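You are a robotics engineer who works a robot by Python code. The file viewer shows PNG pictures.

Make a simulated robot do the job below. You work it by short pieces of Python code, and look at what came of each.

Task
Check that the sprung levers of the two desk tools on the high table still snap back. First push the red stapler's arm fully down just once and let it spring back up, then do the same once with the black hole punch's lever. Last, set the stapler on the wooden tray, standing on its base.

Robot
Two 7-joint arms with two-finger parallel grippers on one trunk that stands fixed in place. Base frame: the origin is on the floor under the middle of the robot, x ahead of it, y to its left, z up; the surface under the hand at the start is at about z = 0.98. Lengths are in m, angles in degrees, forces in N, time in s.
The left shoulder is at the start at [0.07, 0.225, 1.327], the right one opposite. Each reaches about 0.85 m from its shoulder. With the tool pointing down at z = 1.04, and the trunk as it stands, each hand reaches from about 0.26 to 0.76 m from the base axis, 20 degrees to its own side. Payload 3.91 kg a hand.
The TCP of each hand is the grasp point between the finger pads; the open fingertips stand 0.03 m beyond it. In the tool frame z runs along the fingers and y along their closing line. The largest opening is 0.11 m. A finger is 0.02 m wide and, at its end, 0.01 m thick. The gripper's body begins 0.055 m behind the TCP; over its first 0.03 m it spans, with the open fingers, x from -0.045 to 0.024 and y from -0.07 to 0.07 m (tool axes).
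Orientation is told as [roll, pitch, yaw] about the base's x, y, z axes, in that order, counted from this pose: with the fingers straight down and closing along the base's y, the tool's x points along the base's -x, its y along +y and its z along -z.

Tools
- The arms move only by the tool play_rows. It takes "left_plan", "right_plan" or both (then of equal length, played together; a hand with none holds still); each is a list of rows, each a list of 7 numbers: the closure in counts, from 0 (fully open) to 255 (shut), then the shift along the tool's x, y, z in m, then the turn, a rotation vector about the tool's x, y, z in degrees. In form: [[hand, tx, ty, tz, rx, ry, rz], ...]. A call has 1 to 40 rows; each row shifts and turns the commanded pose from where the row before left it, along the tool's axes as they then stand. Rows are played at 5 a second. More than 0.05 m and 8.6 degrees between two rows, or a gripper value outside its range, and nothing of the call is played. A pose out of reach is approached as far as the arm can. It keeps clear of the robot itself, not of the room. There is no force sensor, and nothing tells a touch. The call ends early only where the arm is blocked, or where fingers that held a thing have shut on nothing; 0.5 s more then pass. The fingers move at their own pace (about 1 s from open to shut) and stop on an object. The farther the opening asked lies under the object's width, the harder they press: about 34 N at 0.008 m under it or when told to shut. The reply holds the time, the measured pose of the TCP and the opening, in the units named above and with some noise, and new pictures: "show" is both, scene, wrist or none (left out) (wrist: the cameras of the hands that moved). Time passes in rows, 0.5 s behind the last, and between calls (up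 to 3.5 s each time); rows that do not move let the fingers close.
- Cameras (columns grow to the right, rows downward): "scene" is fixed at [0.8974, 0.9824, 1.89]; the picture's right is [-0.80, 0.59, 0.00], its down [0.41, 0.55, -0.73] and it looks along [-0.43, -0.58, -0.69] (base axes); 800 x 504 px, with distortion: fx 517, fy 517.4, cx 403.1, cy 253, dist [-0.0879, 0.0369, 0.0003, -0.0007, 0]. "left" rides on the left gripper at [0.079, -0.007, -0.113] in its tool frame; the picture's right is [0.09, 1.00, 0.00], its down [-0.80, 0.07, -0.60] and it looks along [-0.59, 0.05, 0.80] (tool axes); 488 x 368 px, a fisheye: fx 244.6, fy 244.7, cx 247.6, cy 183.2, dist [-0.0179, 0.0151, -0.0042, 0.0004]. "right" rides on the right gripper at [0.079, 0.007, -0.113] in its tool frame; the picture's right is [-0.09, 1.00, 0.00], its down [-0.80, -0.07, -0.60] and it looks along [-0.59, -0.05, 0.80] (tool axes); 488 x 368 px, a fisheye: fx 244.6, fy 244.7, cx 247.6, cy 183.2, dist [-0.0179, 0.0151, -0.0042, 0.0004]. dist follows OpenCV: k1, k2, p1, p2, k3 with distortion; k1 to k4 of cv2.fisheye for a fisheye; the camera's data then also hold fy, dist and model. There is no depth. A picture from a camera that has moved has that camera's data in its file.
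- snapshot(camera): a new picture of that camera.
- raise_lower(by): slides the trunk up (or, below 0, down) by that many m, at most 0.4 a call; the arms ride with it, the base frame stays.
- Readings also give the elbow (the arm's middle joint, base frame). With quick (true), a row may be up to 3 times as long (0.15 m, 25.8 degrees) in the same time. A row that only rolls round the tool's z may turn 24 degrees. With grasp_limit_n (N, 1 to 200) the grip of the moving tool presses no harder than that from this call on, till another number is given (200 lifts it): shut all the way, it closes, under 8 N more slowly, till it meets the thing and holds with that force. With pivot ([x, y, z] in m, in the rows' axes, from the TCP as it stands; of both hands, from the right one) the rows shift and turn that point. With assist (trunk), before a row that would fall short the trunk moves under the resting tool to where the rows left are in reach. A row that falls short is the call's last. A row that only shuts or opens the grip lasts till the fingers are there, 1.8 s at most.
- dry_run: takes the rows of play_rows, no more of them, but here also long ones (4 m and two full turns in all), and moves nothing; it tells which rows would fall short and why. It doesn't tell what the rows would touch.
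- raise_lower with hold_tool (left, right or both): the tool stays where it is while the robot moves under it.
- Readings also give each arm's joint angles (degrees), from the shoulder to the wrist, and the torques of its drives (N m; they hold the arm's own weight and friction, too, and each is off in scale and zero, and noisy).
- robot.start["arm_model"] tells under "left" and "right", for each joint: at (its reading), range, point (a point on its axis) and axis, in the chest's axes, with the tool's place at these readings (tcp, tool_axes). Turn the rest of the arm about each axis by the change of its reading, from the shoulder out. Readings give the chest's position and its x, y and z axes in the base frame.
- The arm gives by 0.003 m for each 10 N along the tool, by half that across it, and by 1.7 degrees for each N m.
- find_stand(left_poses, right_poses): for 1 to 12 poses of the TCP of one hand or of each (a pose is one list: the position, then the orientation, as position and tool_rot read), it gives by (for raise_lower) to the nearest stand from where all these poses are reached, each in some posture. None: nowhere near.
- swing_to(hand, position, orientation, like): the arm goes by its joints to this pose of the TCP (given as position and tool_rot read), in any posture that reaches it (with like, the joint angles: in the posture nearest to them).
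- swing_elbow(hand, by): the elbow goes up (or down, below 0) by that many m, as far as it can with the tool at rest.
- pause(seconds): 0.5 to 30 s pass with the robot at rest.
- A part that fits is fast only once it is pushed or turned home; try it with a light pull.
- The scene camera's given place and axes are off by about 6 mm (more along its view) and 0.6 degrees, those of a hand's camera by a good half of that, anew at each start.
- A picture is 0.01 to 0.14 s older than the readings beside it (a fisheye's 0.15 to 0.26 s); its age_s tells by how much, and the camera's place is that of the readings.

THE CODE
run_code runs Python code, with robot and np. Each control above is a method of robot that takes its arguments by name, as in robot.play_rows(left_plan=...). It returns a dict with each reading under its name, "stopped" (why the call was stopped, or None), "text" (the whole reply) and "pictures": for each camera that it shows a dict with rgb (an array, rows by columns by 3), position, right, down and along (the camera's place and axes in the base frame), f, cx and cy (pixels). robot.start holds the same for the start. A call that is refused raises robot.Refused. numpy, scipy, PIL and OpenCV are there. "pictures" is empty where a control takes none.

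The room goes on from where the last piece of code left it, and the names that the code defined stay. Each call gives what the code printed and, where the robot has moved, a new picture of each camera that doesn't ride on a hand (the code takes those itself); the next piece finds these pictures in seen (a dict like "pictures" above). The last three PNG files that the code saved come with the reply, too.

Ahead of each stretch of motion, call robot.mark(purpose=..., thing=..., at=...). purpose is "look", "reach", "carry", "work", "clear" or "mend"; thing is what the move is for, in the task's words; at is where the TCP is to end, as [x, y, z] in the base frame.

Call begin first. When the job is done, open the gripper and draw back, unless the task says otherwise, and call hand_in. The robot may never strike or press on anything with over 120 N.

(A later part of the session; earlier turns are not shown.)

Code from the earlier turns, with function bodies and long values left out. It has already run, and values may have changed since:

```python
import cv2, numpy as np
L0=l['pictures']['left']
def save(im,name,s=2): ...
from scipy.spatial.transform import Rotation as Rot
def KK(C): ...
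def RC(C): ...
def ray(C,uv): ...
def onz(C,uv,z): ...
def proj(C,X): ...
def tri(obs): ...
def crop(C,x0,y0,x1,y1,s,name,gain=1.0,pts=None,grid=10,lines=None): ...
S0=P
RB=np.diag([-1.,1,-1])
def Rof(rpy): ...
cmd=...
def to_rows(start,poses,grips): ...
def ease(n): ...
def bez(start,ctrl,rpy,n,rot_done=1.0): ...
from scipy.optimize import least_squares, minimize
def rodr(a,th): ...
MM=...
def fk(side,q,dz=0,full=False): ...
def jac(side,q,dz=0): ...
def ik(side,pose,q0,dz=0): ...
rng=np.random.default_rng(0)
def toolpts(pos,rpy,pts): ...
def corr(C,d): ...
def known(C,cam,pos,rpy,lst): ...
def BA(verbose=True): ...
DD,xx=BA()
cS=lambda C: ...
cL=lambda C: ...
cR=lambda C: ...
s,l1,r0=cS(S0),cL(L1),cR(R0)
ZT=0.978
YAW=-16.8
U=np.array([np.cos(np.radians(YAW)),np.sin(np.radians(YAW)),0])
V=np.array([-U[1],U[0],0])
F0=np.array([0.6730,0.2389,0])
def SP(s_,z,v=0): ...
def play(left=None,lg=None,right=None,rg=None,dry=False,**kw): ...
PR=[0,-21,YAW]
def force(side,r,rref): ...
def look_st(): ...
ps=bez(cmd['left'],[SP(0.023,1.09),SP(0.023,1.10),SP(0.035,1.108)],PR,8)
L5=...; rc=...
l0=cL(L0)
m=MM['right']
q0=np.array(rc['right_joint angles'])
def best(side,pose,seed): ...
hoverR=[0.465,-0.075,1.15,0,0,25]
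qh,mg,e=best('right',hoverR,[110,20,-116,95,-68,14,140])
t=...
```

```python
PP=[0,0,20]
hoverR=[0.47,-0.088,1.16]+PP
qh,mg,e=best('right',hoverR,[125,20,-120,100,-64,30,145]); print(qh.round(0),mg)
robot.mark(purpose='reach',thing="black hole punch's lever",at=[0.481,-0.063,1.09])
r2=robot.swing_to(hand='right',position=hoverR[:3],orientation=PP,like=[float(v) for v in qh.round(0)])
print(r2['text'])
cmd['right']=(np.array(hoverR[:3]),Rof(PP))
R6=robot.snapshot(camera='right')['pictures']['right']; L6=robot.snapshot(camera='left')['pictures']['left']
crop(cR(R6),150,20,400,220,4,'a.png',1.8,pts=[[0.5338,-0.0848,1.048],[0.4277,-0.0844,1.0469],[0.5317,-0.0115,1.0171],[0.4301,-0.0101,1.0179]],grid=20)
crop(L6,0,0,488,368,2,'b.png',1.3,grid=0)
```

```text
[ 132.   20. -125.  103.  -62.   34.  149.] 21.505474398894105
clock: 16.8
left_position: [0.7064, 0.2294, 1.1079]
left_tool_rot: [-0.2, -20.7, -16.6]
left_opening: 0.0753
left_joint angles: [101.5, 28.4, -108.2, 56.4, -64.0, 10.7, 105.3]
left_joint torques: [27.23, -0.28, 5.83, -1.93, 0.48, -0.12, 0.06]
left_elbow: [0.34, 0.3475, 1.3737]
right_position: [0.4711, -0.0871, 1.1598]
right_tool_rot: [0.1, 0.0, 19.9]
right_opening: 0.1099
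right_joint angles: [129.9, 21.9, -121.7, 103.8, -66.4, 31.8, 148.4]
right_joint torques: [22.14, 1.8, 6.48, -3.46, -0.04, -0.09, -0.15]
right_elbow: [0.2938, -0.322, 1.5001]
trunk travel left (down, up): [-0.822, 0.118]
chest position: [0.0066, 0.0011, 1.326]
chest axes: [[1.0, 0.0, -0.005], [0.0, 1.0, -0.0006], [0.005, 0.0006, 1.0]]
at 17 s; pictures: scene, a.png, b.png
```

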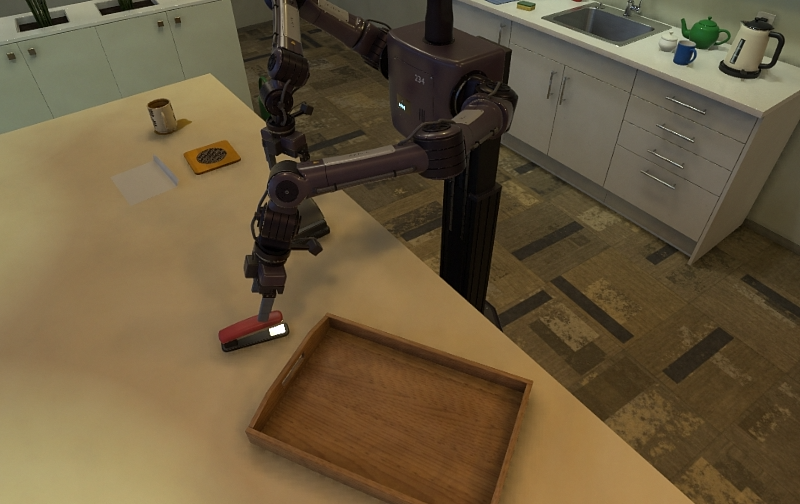

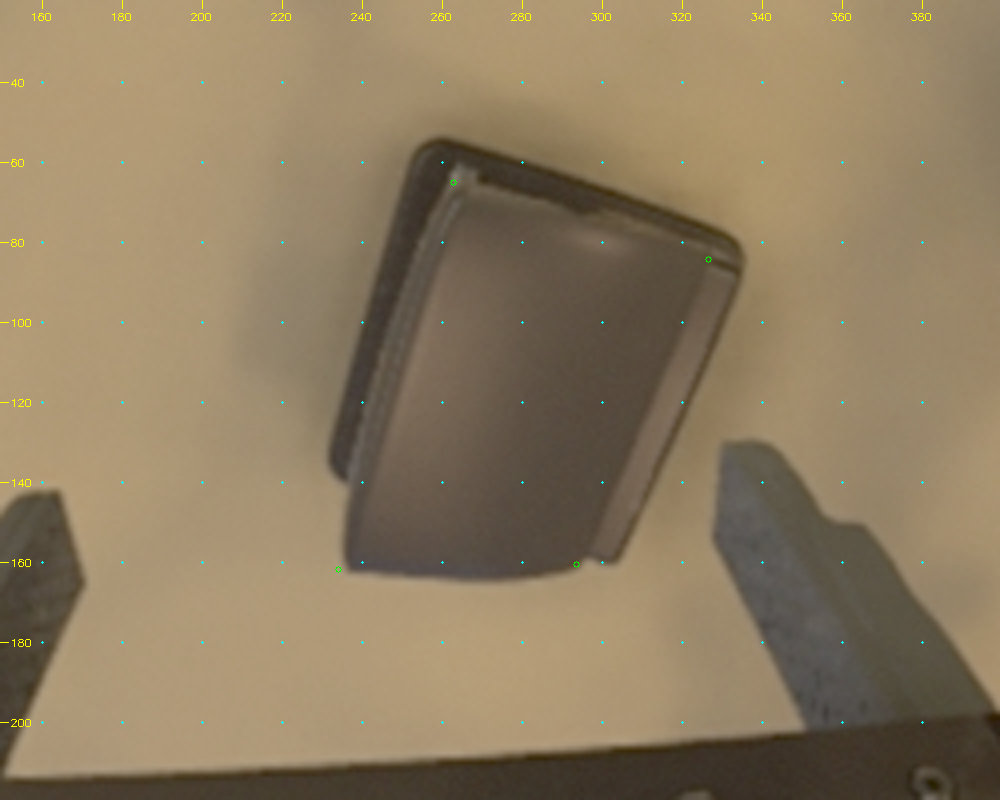

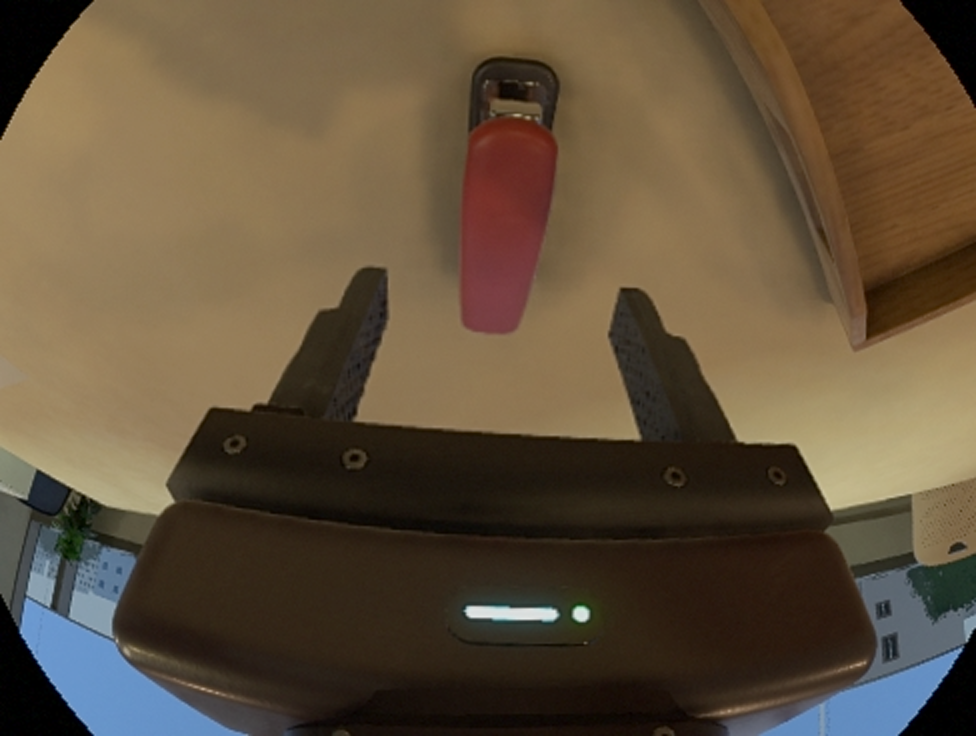

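```python
ps=bez(cmd['right'],[[0.480,-0.065,1.13],[0.480,-0.064,1.092]],PP,8)
t=play(right=ps+bez(ps[-1],[[0.480,-0.074,1.01]],PP,5),rg=255,dry=True); print(t)
def look_p(name='a.png'):
    R=robot.snapshot(camera='right')['pictures']['right']; S=robot.snapshot(camera='scene')['pictures']['scene']
    crop(cR(R),150,20,400,220,4,name,1.8,pts=[[0.5338,-0.0828,1.048],[0.4277,-0.0844,1.0469],[0.5317,-0.0115,1.0171],[0.4301,-0.0101,1.0179]],grid=20)
    crop(cS(S),270,165,350,260,7,'b.png',1.8)
    return R,S
if 'every row' in t:
    rpp=play(right=ps,rg=255)
    R7,S7=look_p()
```

```text
every row is in reach
right cmd [ 0.48  -0.064  1.092] meas [0.4797, -0.0646, 1.0924] diff mm [-0.3 -0.6  0.4] [0.0, 0.3, 20.0] open 0.0
   q [118.8, 17.5, -121.1, 98.9, -64.3, 23.6, 149.3] tau [24.16, 1.96, 6.51, -2.59, 0.06, -0.03, -0.13] chest [0.0071, 0.0005, 1.3274]
stopped: None
at 19 s; pictures: scene, a.png, b.png
```

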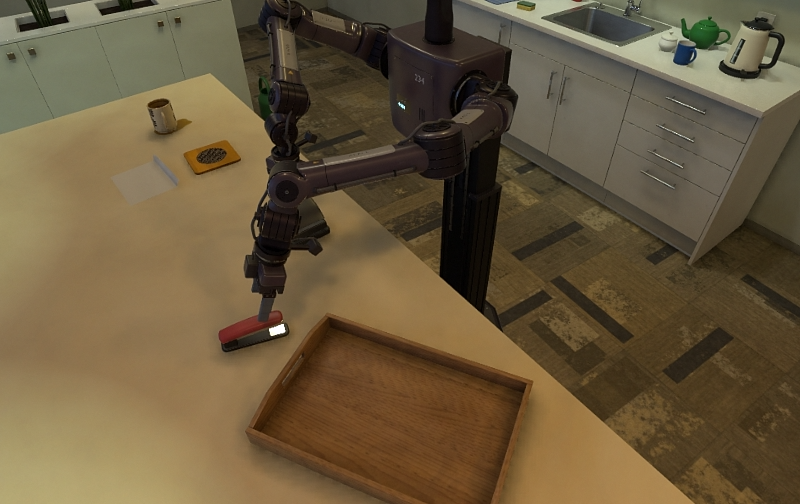

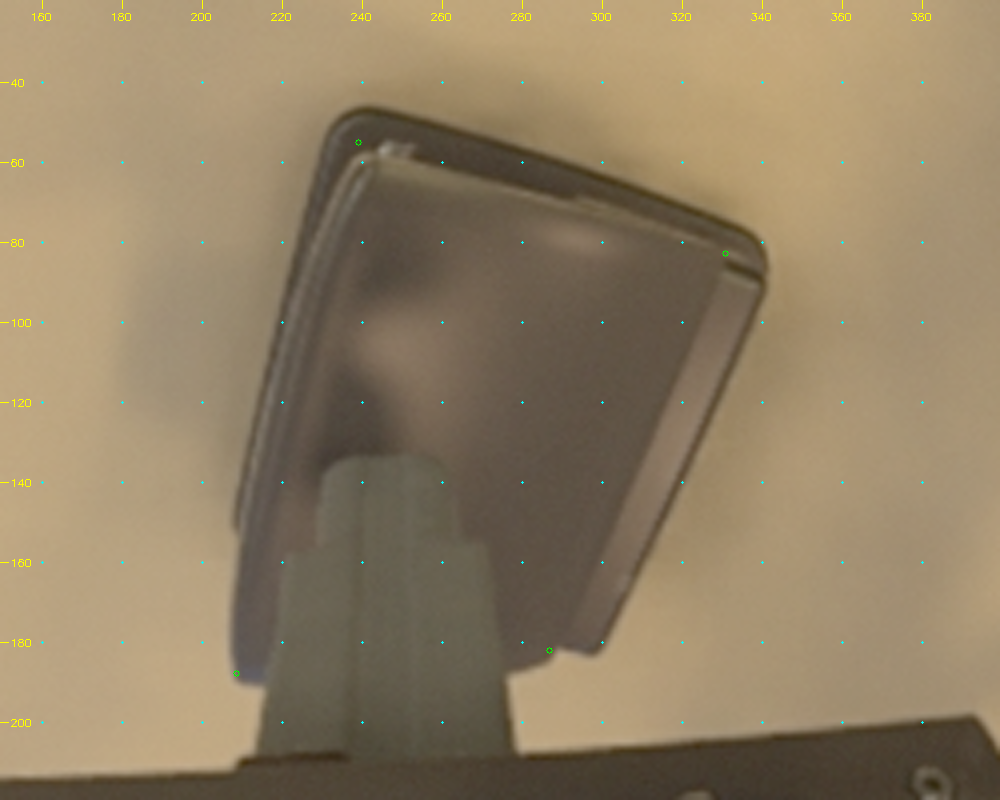

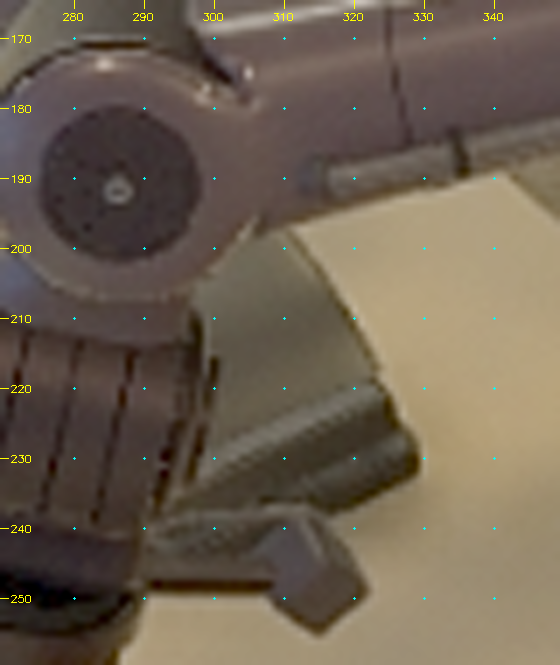

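```python
robot.mark(purpose='work',thing="black hole punch's lever",at=[0.480,-0.071,1.041])
pa=play(right=bez(cmd['right'],[[0.480,-0.061,1.078],[0.480,-0.071,1.063],[0.480,-0.071,1.041]],PP,8),rg=255)
print(force('right',pa,rpp))
R8,S8=look_p()
```

```text
right cmd [ 0.48  -0.071  1.041] meas [0.4791, -0.0713, 1.0616] diff mm [-0.9 -0.3 20.6] [-0.2, -0.2, 19.8] open 0.0
   q [113.1, 18.4, -120.4, 97.1, -65.0, 18.6, 147.2] tau [-1.72, -2.63, -1.33, 0.5, 2.44, -0.76, -0.18] chest [-0.0016, -0.0016, 1.3276]
stopped: None
[  9.3  15.  -63.2]
at 21 s; pictures: scene, a.png, b.png
```

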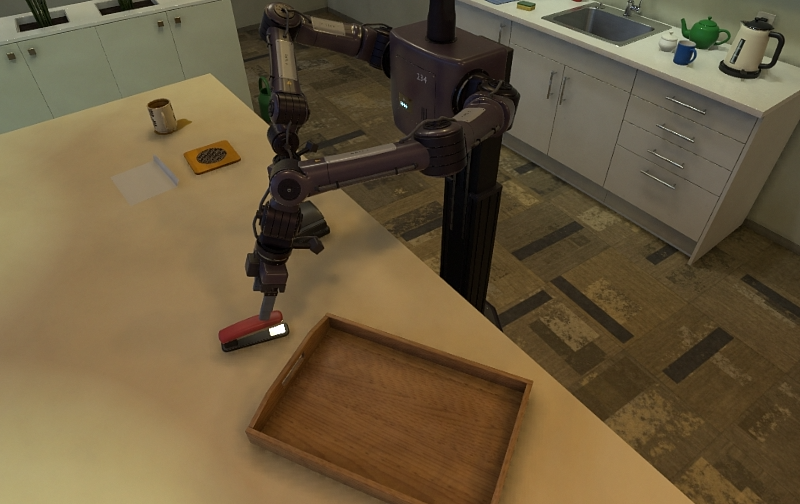

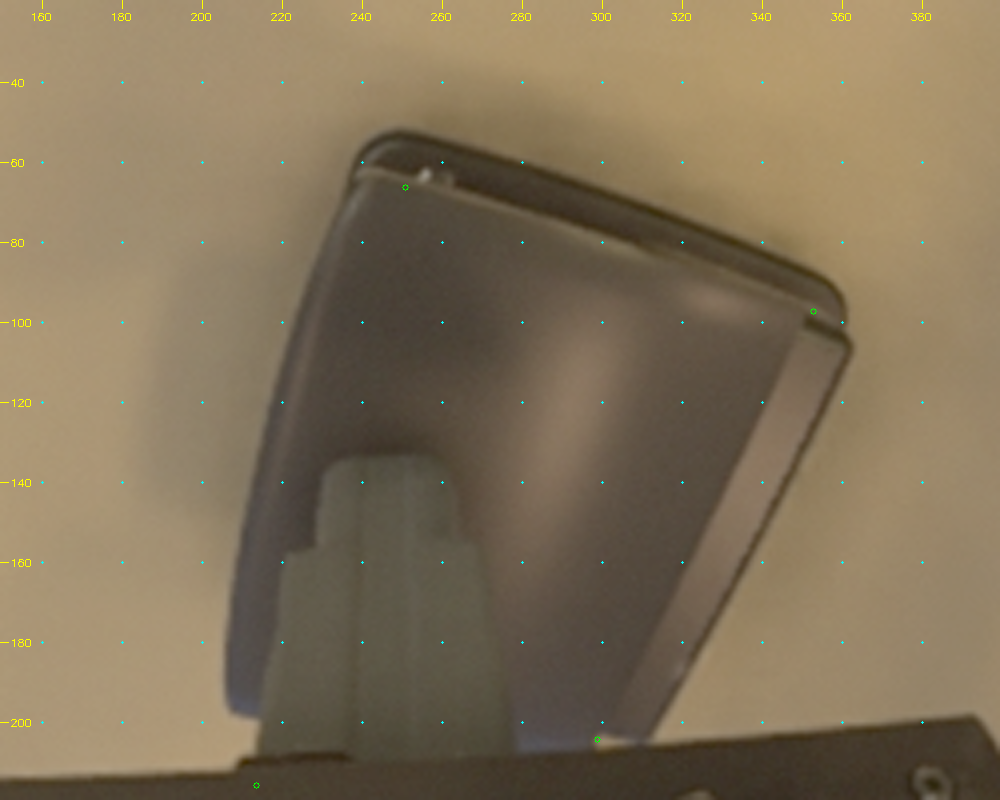

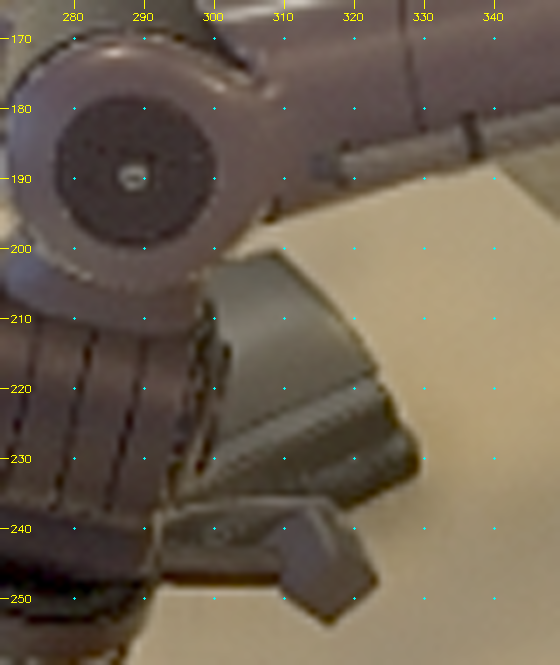

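```python
print('near corner now',tri([(cS(S8),(308.5,200.5)),(cR(R8),(239,62))]),'before',tri([(cS(S0),(309,194.7)),(cR(R7),(240,58))]))
robot.mark(purpose='work',thing="black hole punch's lever",at=[0.480,-0.072,1.037])
pb=play(right=bez(cmd['right'],[[0.480,-0.072,1.037]],PP,2),rg=255)
print(force('right',pb,rpp))
R9,S9=look_p()
a=cv2.cvtColor(R8['rgb'],cv2.COLOR_RGB2GRAY);b=cv2.cvtColor(R9['rgb'],cv2.COLOR_RGB2GRAY)
p0=np.float32([[248,53],[239,62],[208,197],[361,106],[311,204],[358,92]]).reshape(-1,1,2)
print((cv2.calcOpticalFlowPyrLK(a,b,p0,None,winSize=(11,11),maxLevel=1)[0]-p0).reshape(-1,2).round(2))
```

```text
near corner now (array([ 0.4297, -0.0905,  1.0276]), [0.0002, 0.0002]) before (array([ 0.4287, -0.0832,  1.0513]), [0.0002, 0.0002])
right cmd [ 0.48  -0.072  1.037] meas [0.4849, -0.0661, 1.0638] diff mm [ 4.9  5.9 26.8] [-0.1, 0.1, 19.9] open 0.0135
   q [113.4, 18.8, -119.5, 97.5, -65.7, 18.9, 147.2] tau [19.22, 2.6, 3.73, -2.08, -0.48, -0.62, -0.13] chest [0.0067, 0.0024, 1.3252]
stopped: stopped in row 2 (right hand): the arm was blocked; the commanded pose is now the measured one
[  1.8  -1.3 -11.7]
[[ -7.62  -2.47]
 [ -7.12  -3.06]
 [-40.84  42.68]
 [ -7.27  -6.29]
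 [-16.86   0.73]
 [ -6.97  -5.42]]
at 22 s; pictures: scene, a.png, b.png
```

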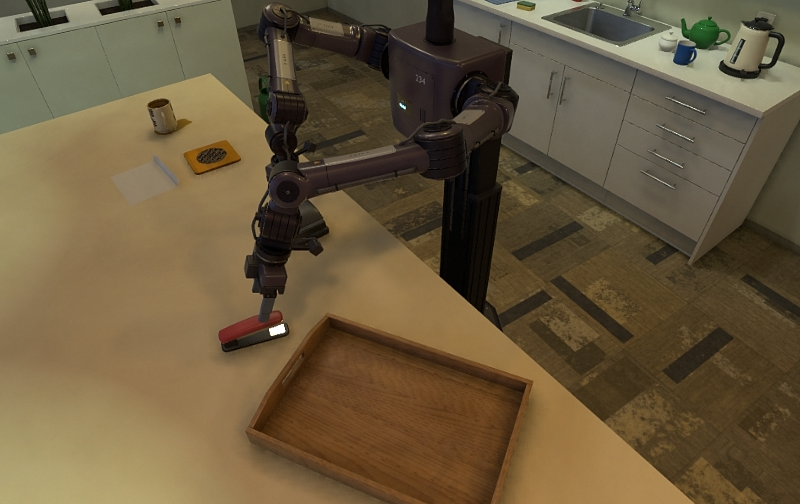

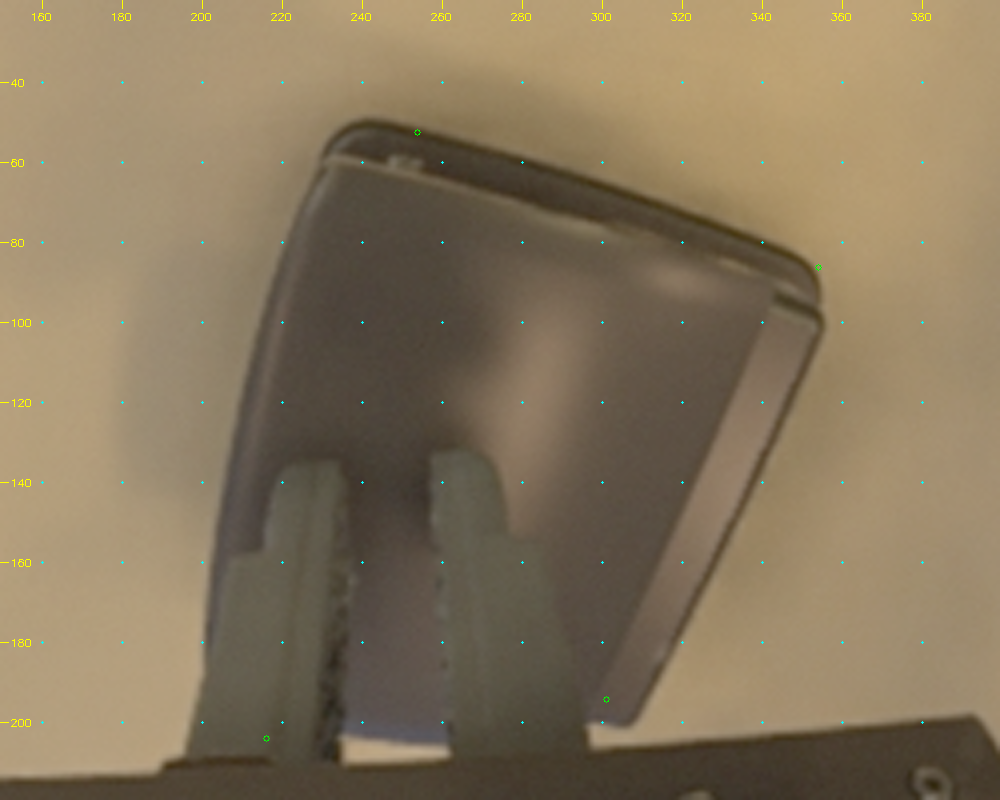

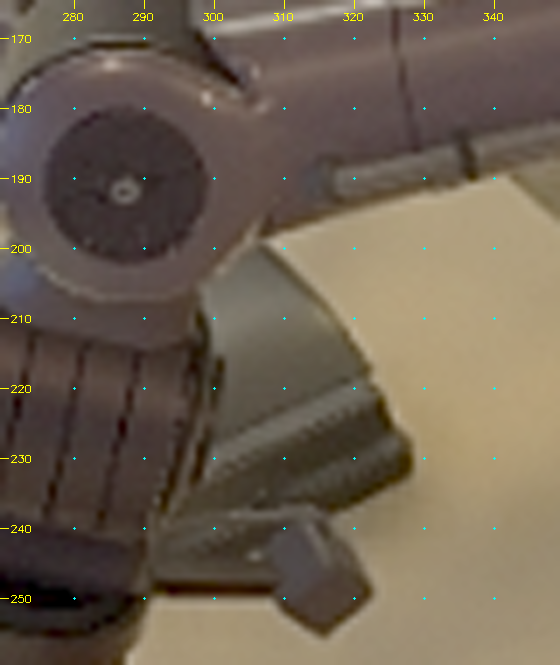

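```python
print(pb['text'])
cmd['right']=(np.array(pb['right_position']),Rof(pb['right_tool_rot']))
print('left cmd',cmd['left'][0])
L7=robot.snapshot(camera='left')['pictures']['left']; l7=cL(L7)
def redmask(C):
    im=C['rgb'].astype(float); return (im[...,0]>1.55*im[...,1])&(im[...,2]>0.7*im[...,1])&(im[...,0]>50)
for nm,C in (('L1',l1),('L5',cL(L5)),('L7',l7)):
    mk=redmask(C); out=[]
    for v in range(60,170,4):
        us=np.where(mk[v,210:295])[0]+210
        if len(us)>22:
            z=1.02
            for _ in range(3):
                A,B=onz(C,(us[0]-.5,v),z),onz(C,(us[-1]+.5,v),z); c=(A+B)/2-F0; z=1.027-0.12*(c@U)
            out.append((c@U,c@V,(B-A)@V))
    o=np.array(out); k=(o[:,0]>0.025)&(o[:,0]<0.13); pf=np.polyfit(o[k,0],o[k,1],1)
    print(nm,'dyaw',np.degrees(pf[0]).round(2),'v at .07',np.polyval(pf,.07).round(4),'w',o[k,2].round(4)[::3])
Ain=onz(s,(328.2,317.2),1.021); Cin=xx[35:38]; Bin=xx[32:35]
def onwall(C,uv,P0,P1):
    o,d=ray(C,uv); n=np.cross(P1-P0,[0,0,1]); return o+d*((P0-o)@n)/(d@n)
print('floor',[onwall(s,uv,Ain,Bin).round(4) for uv in [(330,327),(349,333.3),(500,384.7),(522.5,392.3)]])
print('floor',[onwall(l1,uv,Cin,Cin+Bin-Ain).round(4) for uv in [(403,152.7),(429,143)]])
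crop(l7,400,100,488,190,9,'a.png',1.6)
crop(l7,215,15,300,175,6,'b.png',1.6,pts=[SP(0,ZT),SP(0.146,1.0166)])
```

```text
clock: 22.2
left_position: [0.7071, 0.2324, 1.1068]
left_tool_rot: [-0.1, -20.6, -16.5]
left_opening: 0.0753
left_joint angles: [101.4, 28.0, -108.3, 55.7, -64.0, 11.0, 105.0]
left_joint torques: [27.9, -0.95, 6.0, -1.68, 0.38, -0.14, 0.09]
left_elbow: [0.341, 0.349, 1.3762]
right_position: [0.4849, -0.0661, 1.0638]
right_tool_rot: [-0.1, 0.1, 19.9]
right_opening: 0.0135
right_joint angles: [113.4, 18.8, -119.5, 97.5, -65.7, 18.9, 147.2]
right_joint torques: [19.22, 2.6, 3.73, -2.08, -0.48, -0.62, -0.13]
right_elbow: [0.3389, -0.3023, 1.4303]
right joints allow a turn about the tool's z of: [30.0, -330.0]
trunk travel left (down, up): [-0.822, 0.118]
chest position: [0.0067, 0.0024, 1.3252]
chest axes: [[1.0, 0.0011, -0.0047], [-0.0011, 1.0, -0.0021], [0.0047, 0.0021, 1.0]]
stopped in row 2 (right hand): the arm was blocked; the commanded pose is now the measured one
left cmd [0.70650618 0.22878389 1.108     ]
L1 dyaw 0.19 v at .07 0.0004 w [0.0331 0.0382 0.0375 0.0379 0.036 ]
L5 dyaw 0.53 v at .07 0.002 w [0.0316 0.034  0.0376 0.0371 0.0376 0.0362 0.0346]
L7 dyaw -0.02 v at .07 -0.0019 w [0.0316 0.0363 0.0375 0.038  0.0376 0.0372 0.0357]
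floor [array([0.5978, 0.2979, 0.9873]), array([0.5737, 0.339 , 0.988 ]), array([0.4006, 0.6339, 0.9859]), array([0.377 , 0.6742, 0.9854])]
floor [array([0.8434, 0.4466, 0.9882]), array([0.8202, 0.4861, 0.9901])]
at 22 s; pictures: a.png, b.png
```

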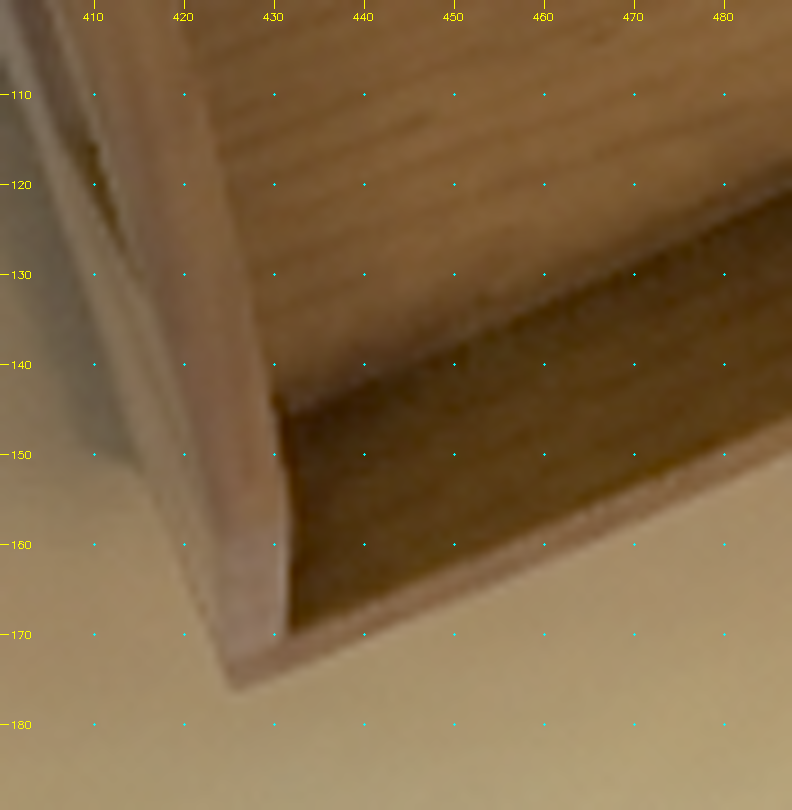

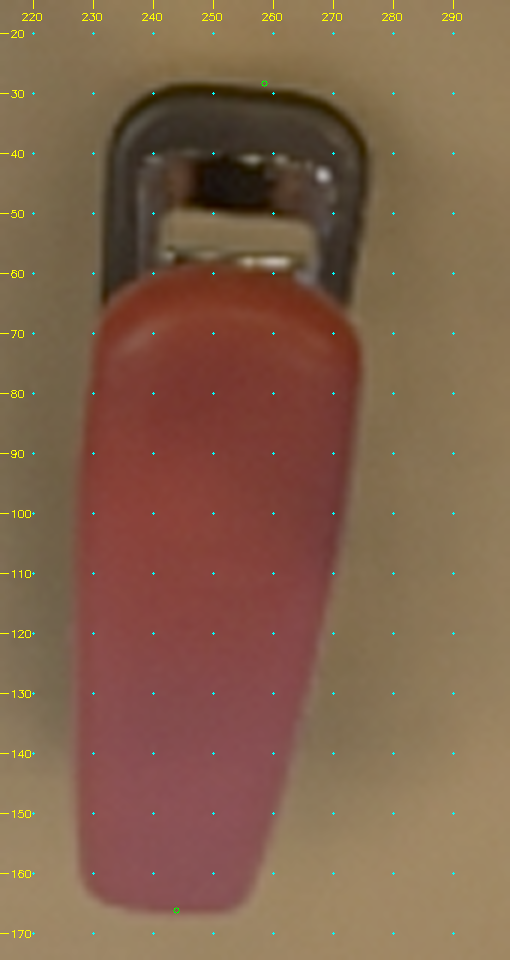

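```python
p=cmd['right'][0]
ps=bez(cmd['right'],[p+[0,0.008,0.045],p+[0,0.003,0.08],[0.47,-0.10,1.175]],PP,9)
t=play(right=ps,rg=255,dry=True); print(t)
if 'every row' in t:
    robot.mark(purpose='clear',thing="black hole punch's lever",at=ps[-1][0].tolist())
    pc=play(right=ps,rg=[224]*4+[0]*5)
    R10,S10=look_p()
    print(pc['left_position'],pc['left_tool_rot'])
```

```text
every row is in reach
right cmd [ 0.47  -0.1    1.175] meas [0.4687, -0.1064, 1.1716] diff mm [-1.3 -6.4 -3.4] [0.0, -0.4, 19.8] open 0.1098
   q [129.4, 26.2, -119.0, 104.9, -71.0, 30.6, 145.3] tau [21.54, 0.75, 6.52, -3.11, -0.07, -0.05, -0.18] chest [0.0062, 0.0012, 1.3263]
stopped: None
[0.7065, 0.2305, 1.1073] [-0.2, -20.8, -16.6]
at 25 s; pictures: scene, a.png, b.png
```

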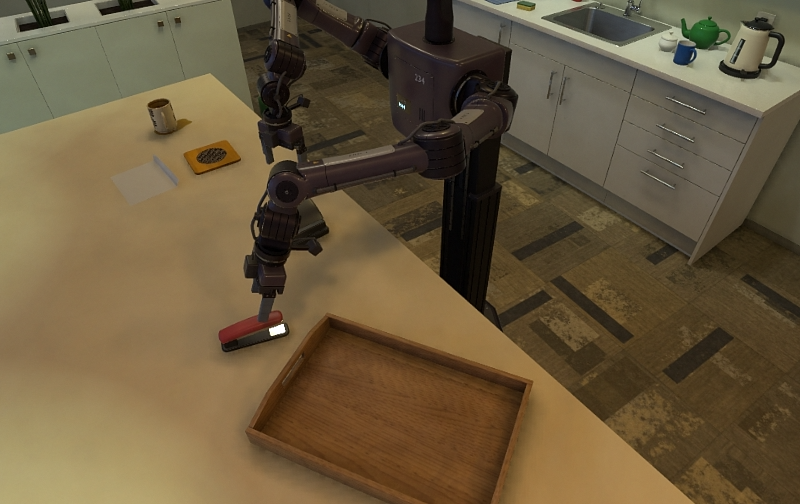

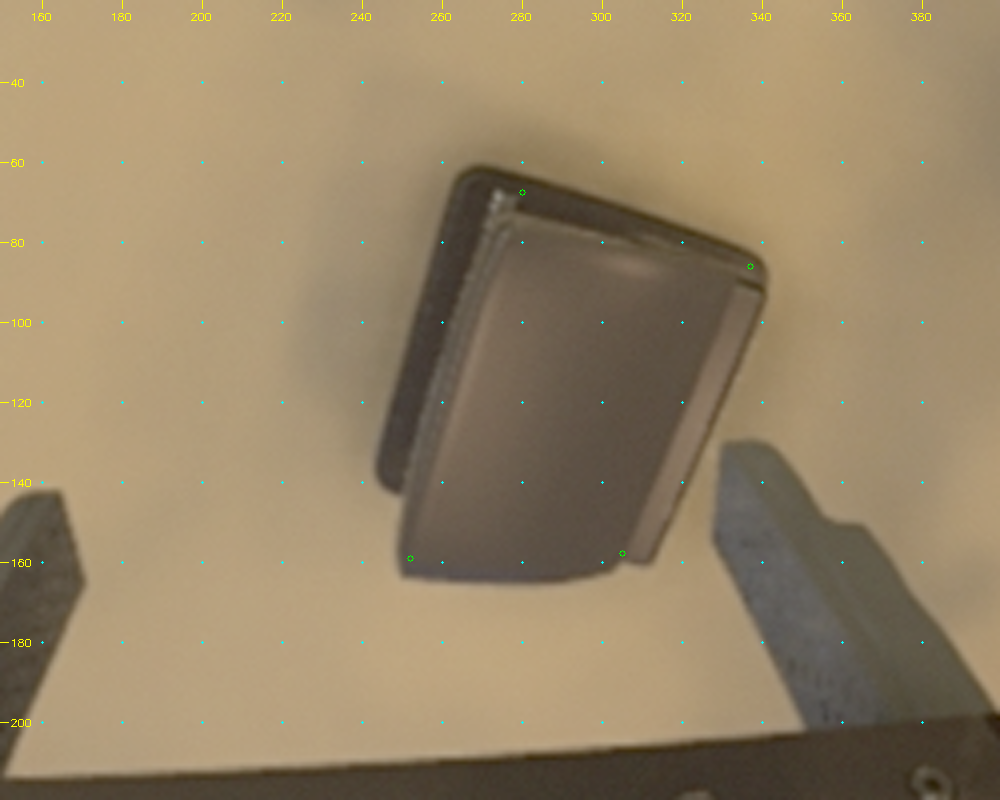

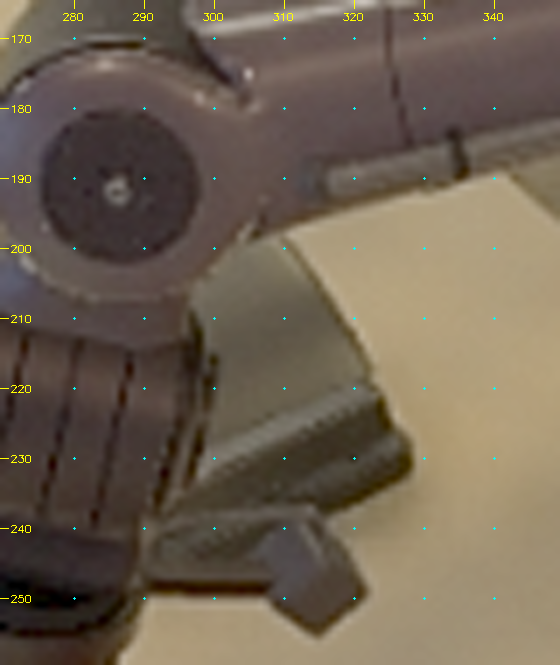

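```python
cmd['right']=(np.array(pc['right_position']),Rof(pc['right_tool_rot']))
for pitch in (-21,-25,-28):
  for yawp in (30,5):
    GR=[0,pitch,YAW]; G=SP(0.073,1.021)
    ps1=bez(cmd['left'],[SP(0.062,1.075),G],GR,7)
    PL=np.array([0.625,0.505,1.021+0.008]); 
    ps2=bez(ps1[-1],[G+[-0.005,0,0.15],G+[-0.03,0.03,0.12],PL+[0.01,-0.04,0.11],PL+[0,0,0.09],PL+[0,0,0.012]],[0,pitch,yawp],18)
    print(pitch,yawp,play(left=ps1+ps2,lg=80,dry=True))
for p,R in ps2: print(p.round(3),Rot.from_matrix(R@RB).as_euler('xyz',degrees=True).round(0))
A=np.array([0.592,0.283,0]);Cc=np.array([0.861,0.438,0])
print('handle top',[onwall(s,uv,A,Cc).round(3) for uv in [(308,329),(286,360),(266,392)]])
```

```text
-21 30 every row is in reach
-21 5 every row is in reach
-25 30 every row is in reach
-25 5 every row is in reach
-28 30 every row is in reach
-28 5 every row is in reach
[0.743 0.218 1.024] [ -0. -28. -17.]
[0.742 0.218 1.034] [  0. -28. -16.]
[0.741 0.218 1.05 ] [  0. -28. -15.]
[0.739 0.221 1.072] [ -0. -28. -14.]
[0.734 0.228 1.097] [  0. -28. -13.]
[0.725 0.246 1.12 ] [  0. -28. -11.]
[0.711 0.275 1.132] [ -0. -28. -10.]
[0.697 0.309 1.136] [ -0. -28.  -8.]
[0.683 0.344 1.136] [  0. -28.  -6.]
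[0.669 0.379 1.132] [ -0. -28.  -4.]
[0.656 0.413 1.127] [  0. -28.  -2.]
[0.645 0.445 1.118] [ -0. -28.  -0.]
[0.636 0.472 1.106] [ -0. -28.   1.]
[0.629 0.492 1.089] [ -0. -28.   2.]
[0.626 0.501 1.07 ] [  0. -28.   4.]
[0.625 0.504 1.054] [ -0. -28.   4.]
[0.625 0.505 1.044] [ -0. -28.   5.]
[0.625 0.505 1.041] [ -0. -28.   5.]
handle top [array([0.657, 0.321, 1.048]), array([0.731, 0.363, 1.048]), array([0.794, 0.399, 1.039])]
at 25 s; pictures: scene
```

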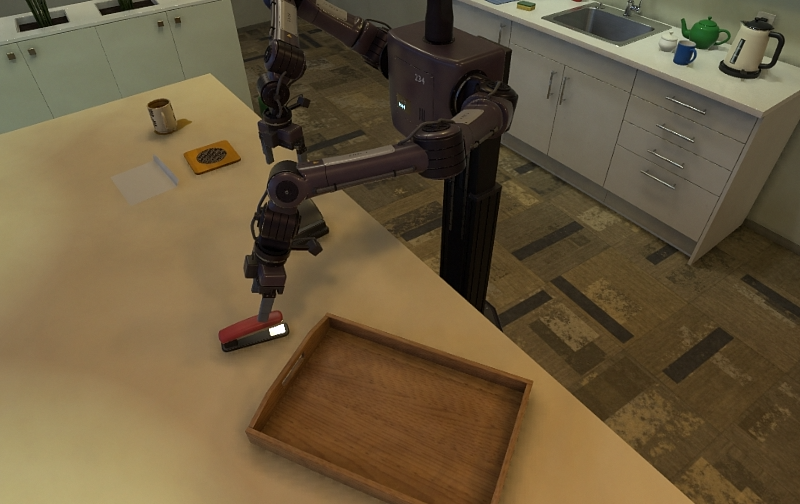

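```python
GR=[0,-24,YAW]; G=SP(0.074,1.021)
robot.mark(purpose='reach',thing='red stapler',at=G.tolist())
g1=play(left=bez(cmd['left'],[SP(0.064,1.075),G],GR,7),lg=80)
L8=robot.snapshot(camera='left')['pictures']['left']; S11=robot.snapshot(camera='scene')['pictures']['scene']; R11=robot.snapshot(camera='right')['pictures']['right']
crop(cL(L8),130,20,380,240,4,'a.png',1.6,grid=20); crop(cS(S11),205,280,305,365,8,'b.png',1.5); crop(R11,0,0,488,368,2,'c.png',1.4,grid=0)
```

```text
left cmd [0.7438 0.2175 1.021 ] meas [0.7446, 0.217, 1.0202] diff mm [ 0.8 -0.5 -0.8] [0.0, -23.7, -16.6] open 0.0753
   q [89.7, 19.2, -109.2, 39.6, -52.9, 11.2, 100.8] tau [28.99, 0.73, 4.76, -1.7, 0.56, -0.2, 0.11] chest [0.0062, 0.0011, 1.3263]
stopped: None
at 27 s; pictures: scene, a.png, b.png, c.png
```

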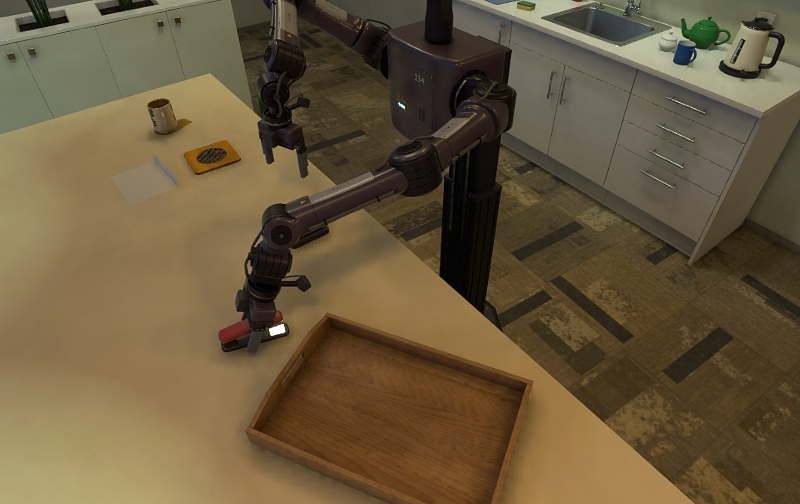

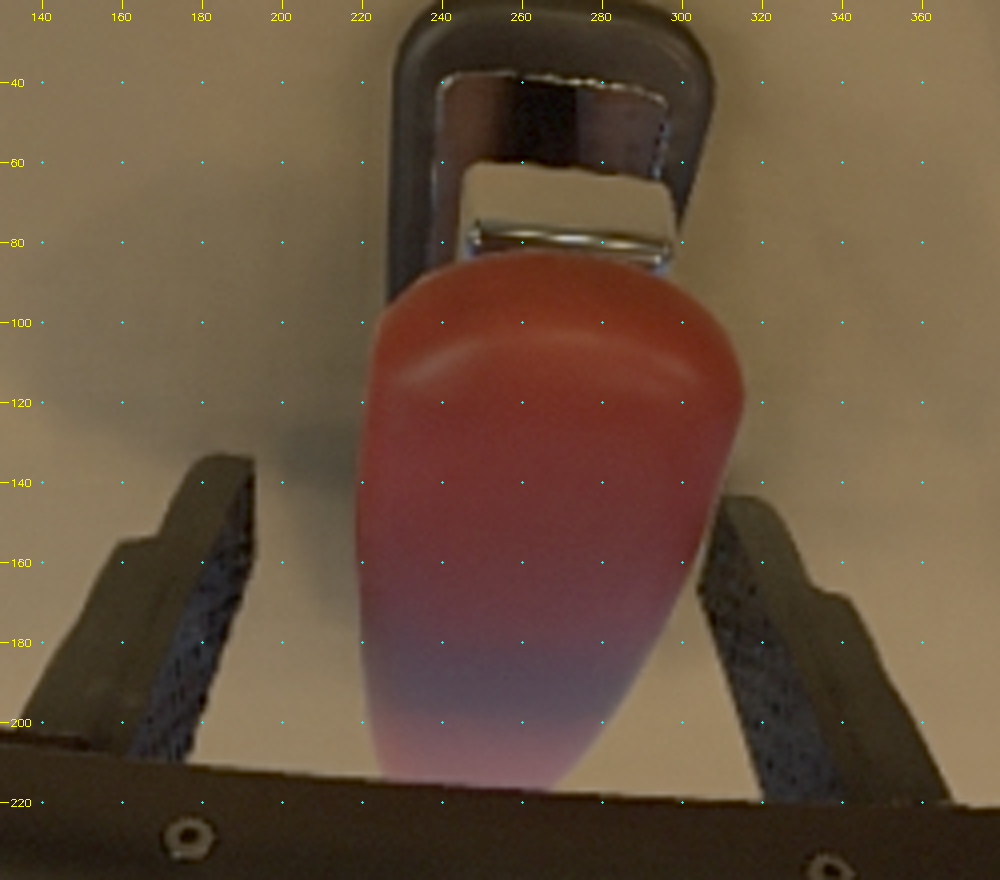

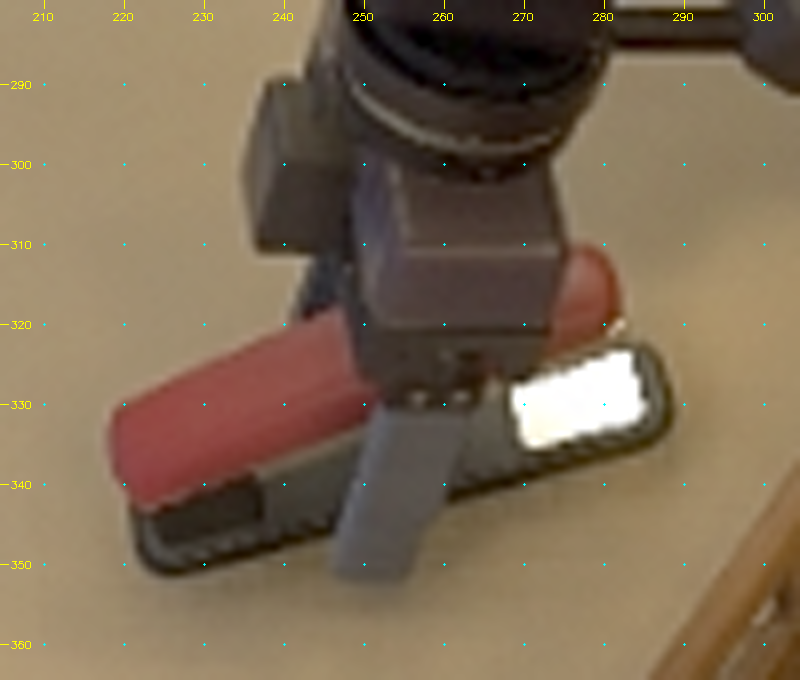

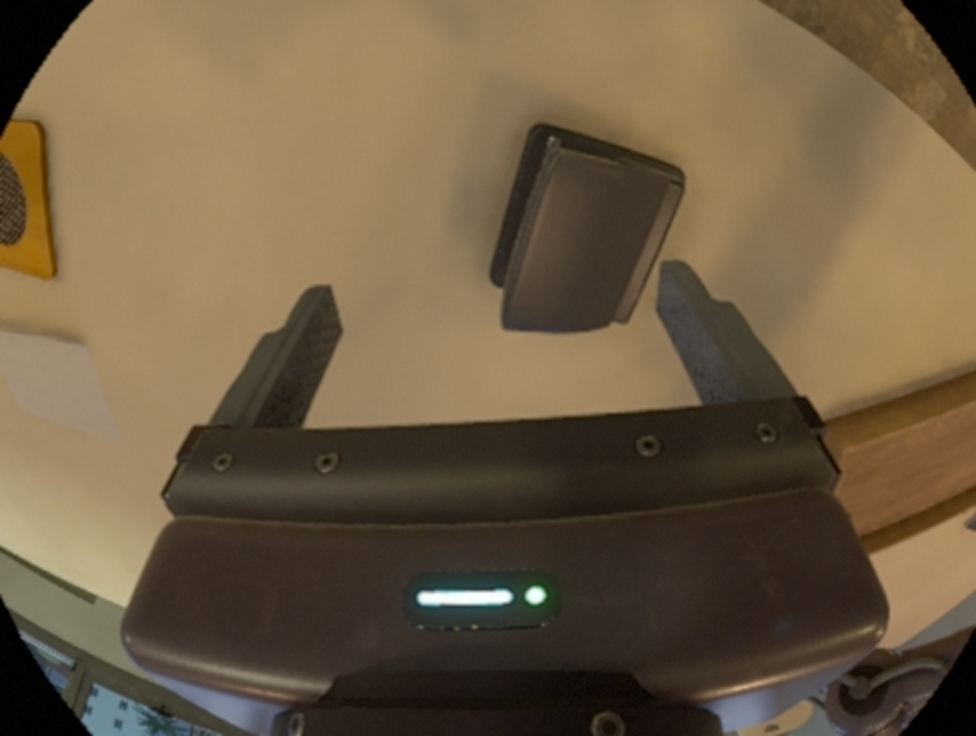

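```python
g2=play(left=[cmd['left']],lg=255)
L9=robot.snapshot(camera='left')['pictures']['left']; S12=robot.snapshot(camera='scene')['pictures']['scene']
crop(cL(L9),130,10,380,230,4,'a.png',1.6,grid=20); crop(cS(S12),205,280,305,365,8,'b.png',1.5)
```

```text
left cmd [0.7438 0.2175 1.021 ] meas [0.7445, 0.2174, 1.0205] diff mm [ 0.7 -0.1 -0.5] [-0.4, -23.5, -16.7] open 0.0355
   q [89.7, 19.2, -109.2, 39.4, -53.0, 11.4, 100.7] tau [28.49, -0.26, 4.43, -1.42, 0.61, 0.0, 0.07] chest [0.0062, 0.0013, 1.3263]
stopped: None
at 28 s; pictures: scene, a.png, b.png
```

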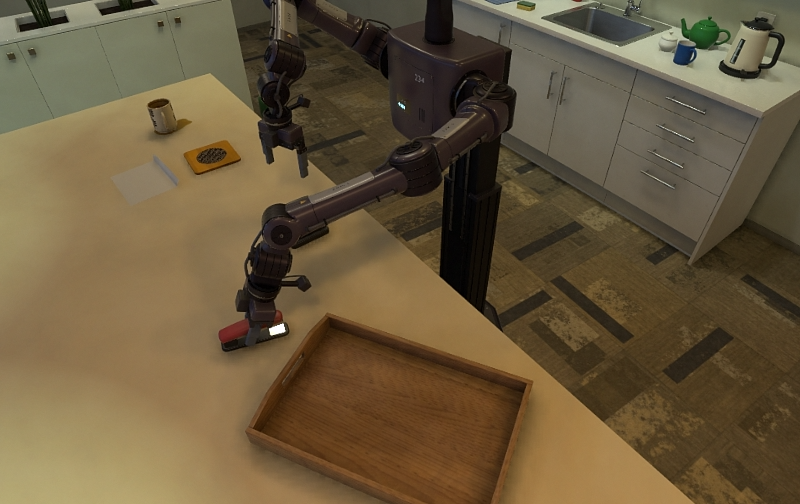

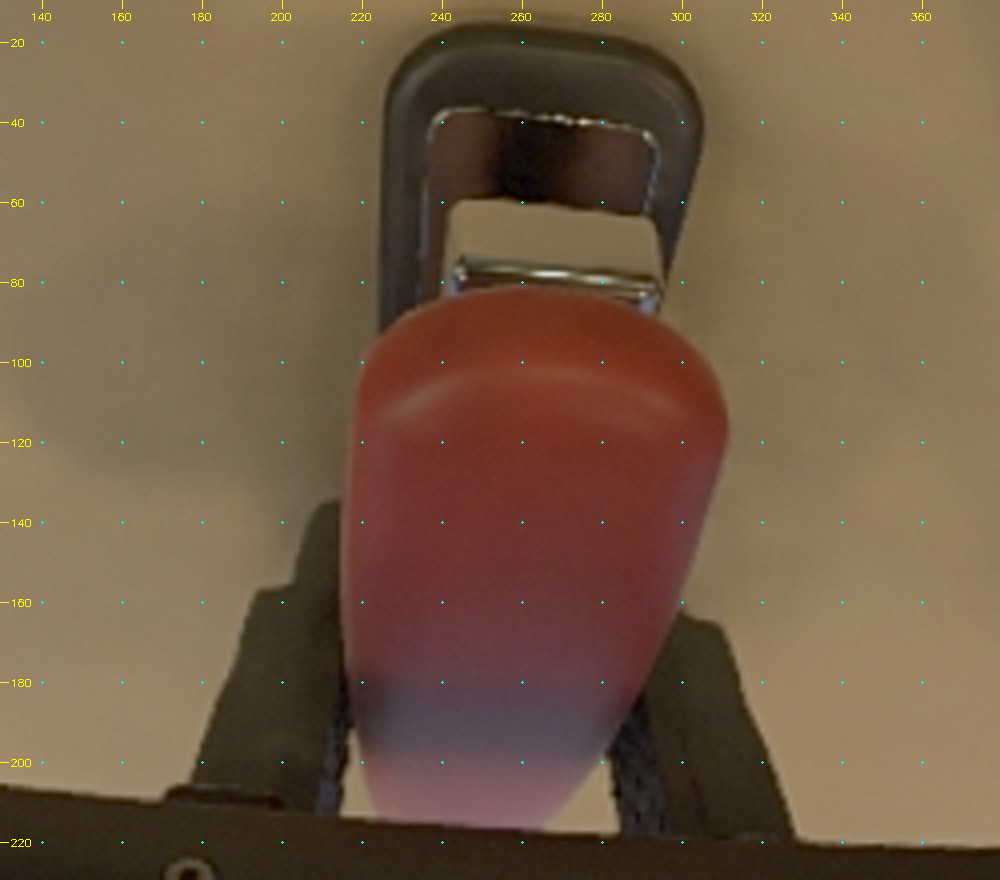

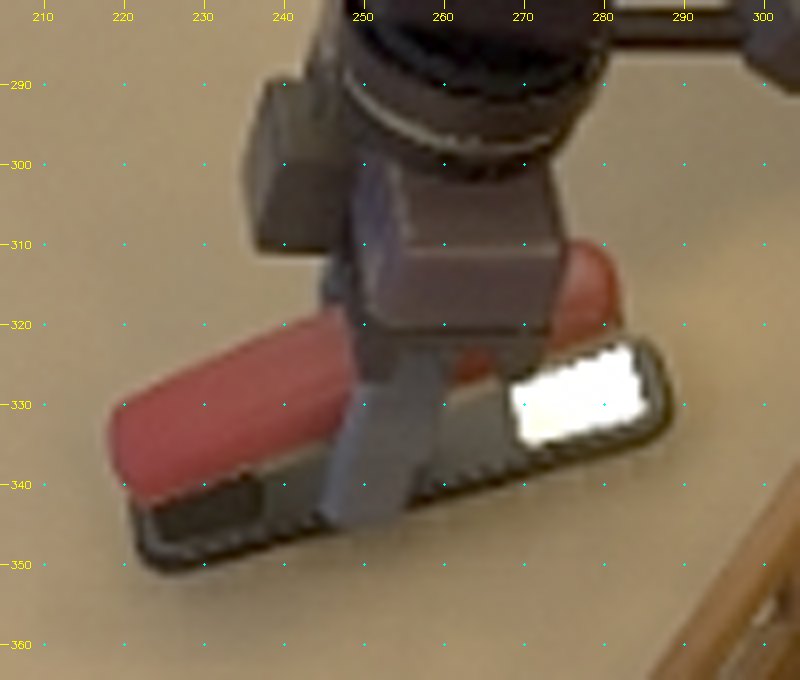

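```python
PL=np.array([0.627,0.512,1.021+0.008]); PLR=[0,-24,30]
robot.mark(purpose='carry',thing='red stapler',at=PL.tolist())
UP=G+[-0.015,0.02,0.095]
g3=play(left=bez(cmd['left'],[G+[-0.002,0,0.07],UP],[0,-24,YAW+4],6),lg=255)
L10=robot.snapshot(camera='left')['pictures']['left']; S13=robot.snapshot(camera='scene')['pictures']['scene']
crop(cL(L10),130,10,380,230,4,'a.png',1.6,grid=20); crop(cS(S13),195,255,305,365,8,'b.png',1.5)
```

```text
left cmd [0.7288 0.2375 1.116 ] meas [0.7298, 0.2369, 1.1154] diff mm [ 1.  -0.6 -0.6] [0.0, -23.7, -12.7] open 0.0355
   q [100.9, 26.8, -107.5, 51.8, -62.3, 9.5, 106.6] tau [30.06, -0.21, 6.27, -2.15, 0.74, -0.31, 0.11] chest [0.007, 0.0011, 1.3269]
stopped: None
at 30 s; pictures: scene, a.png, b.png
```

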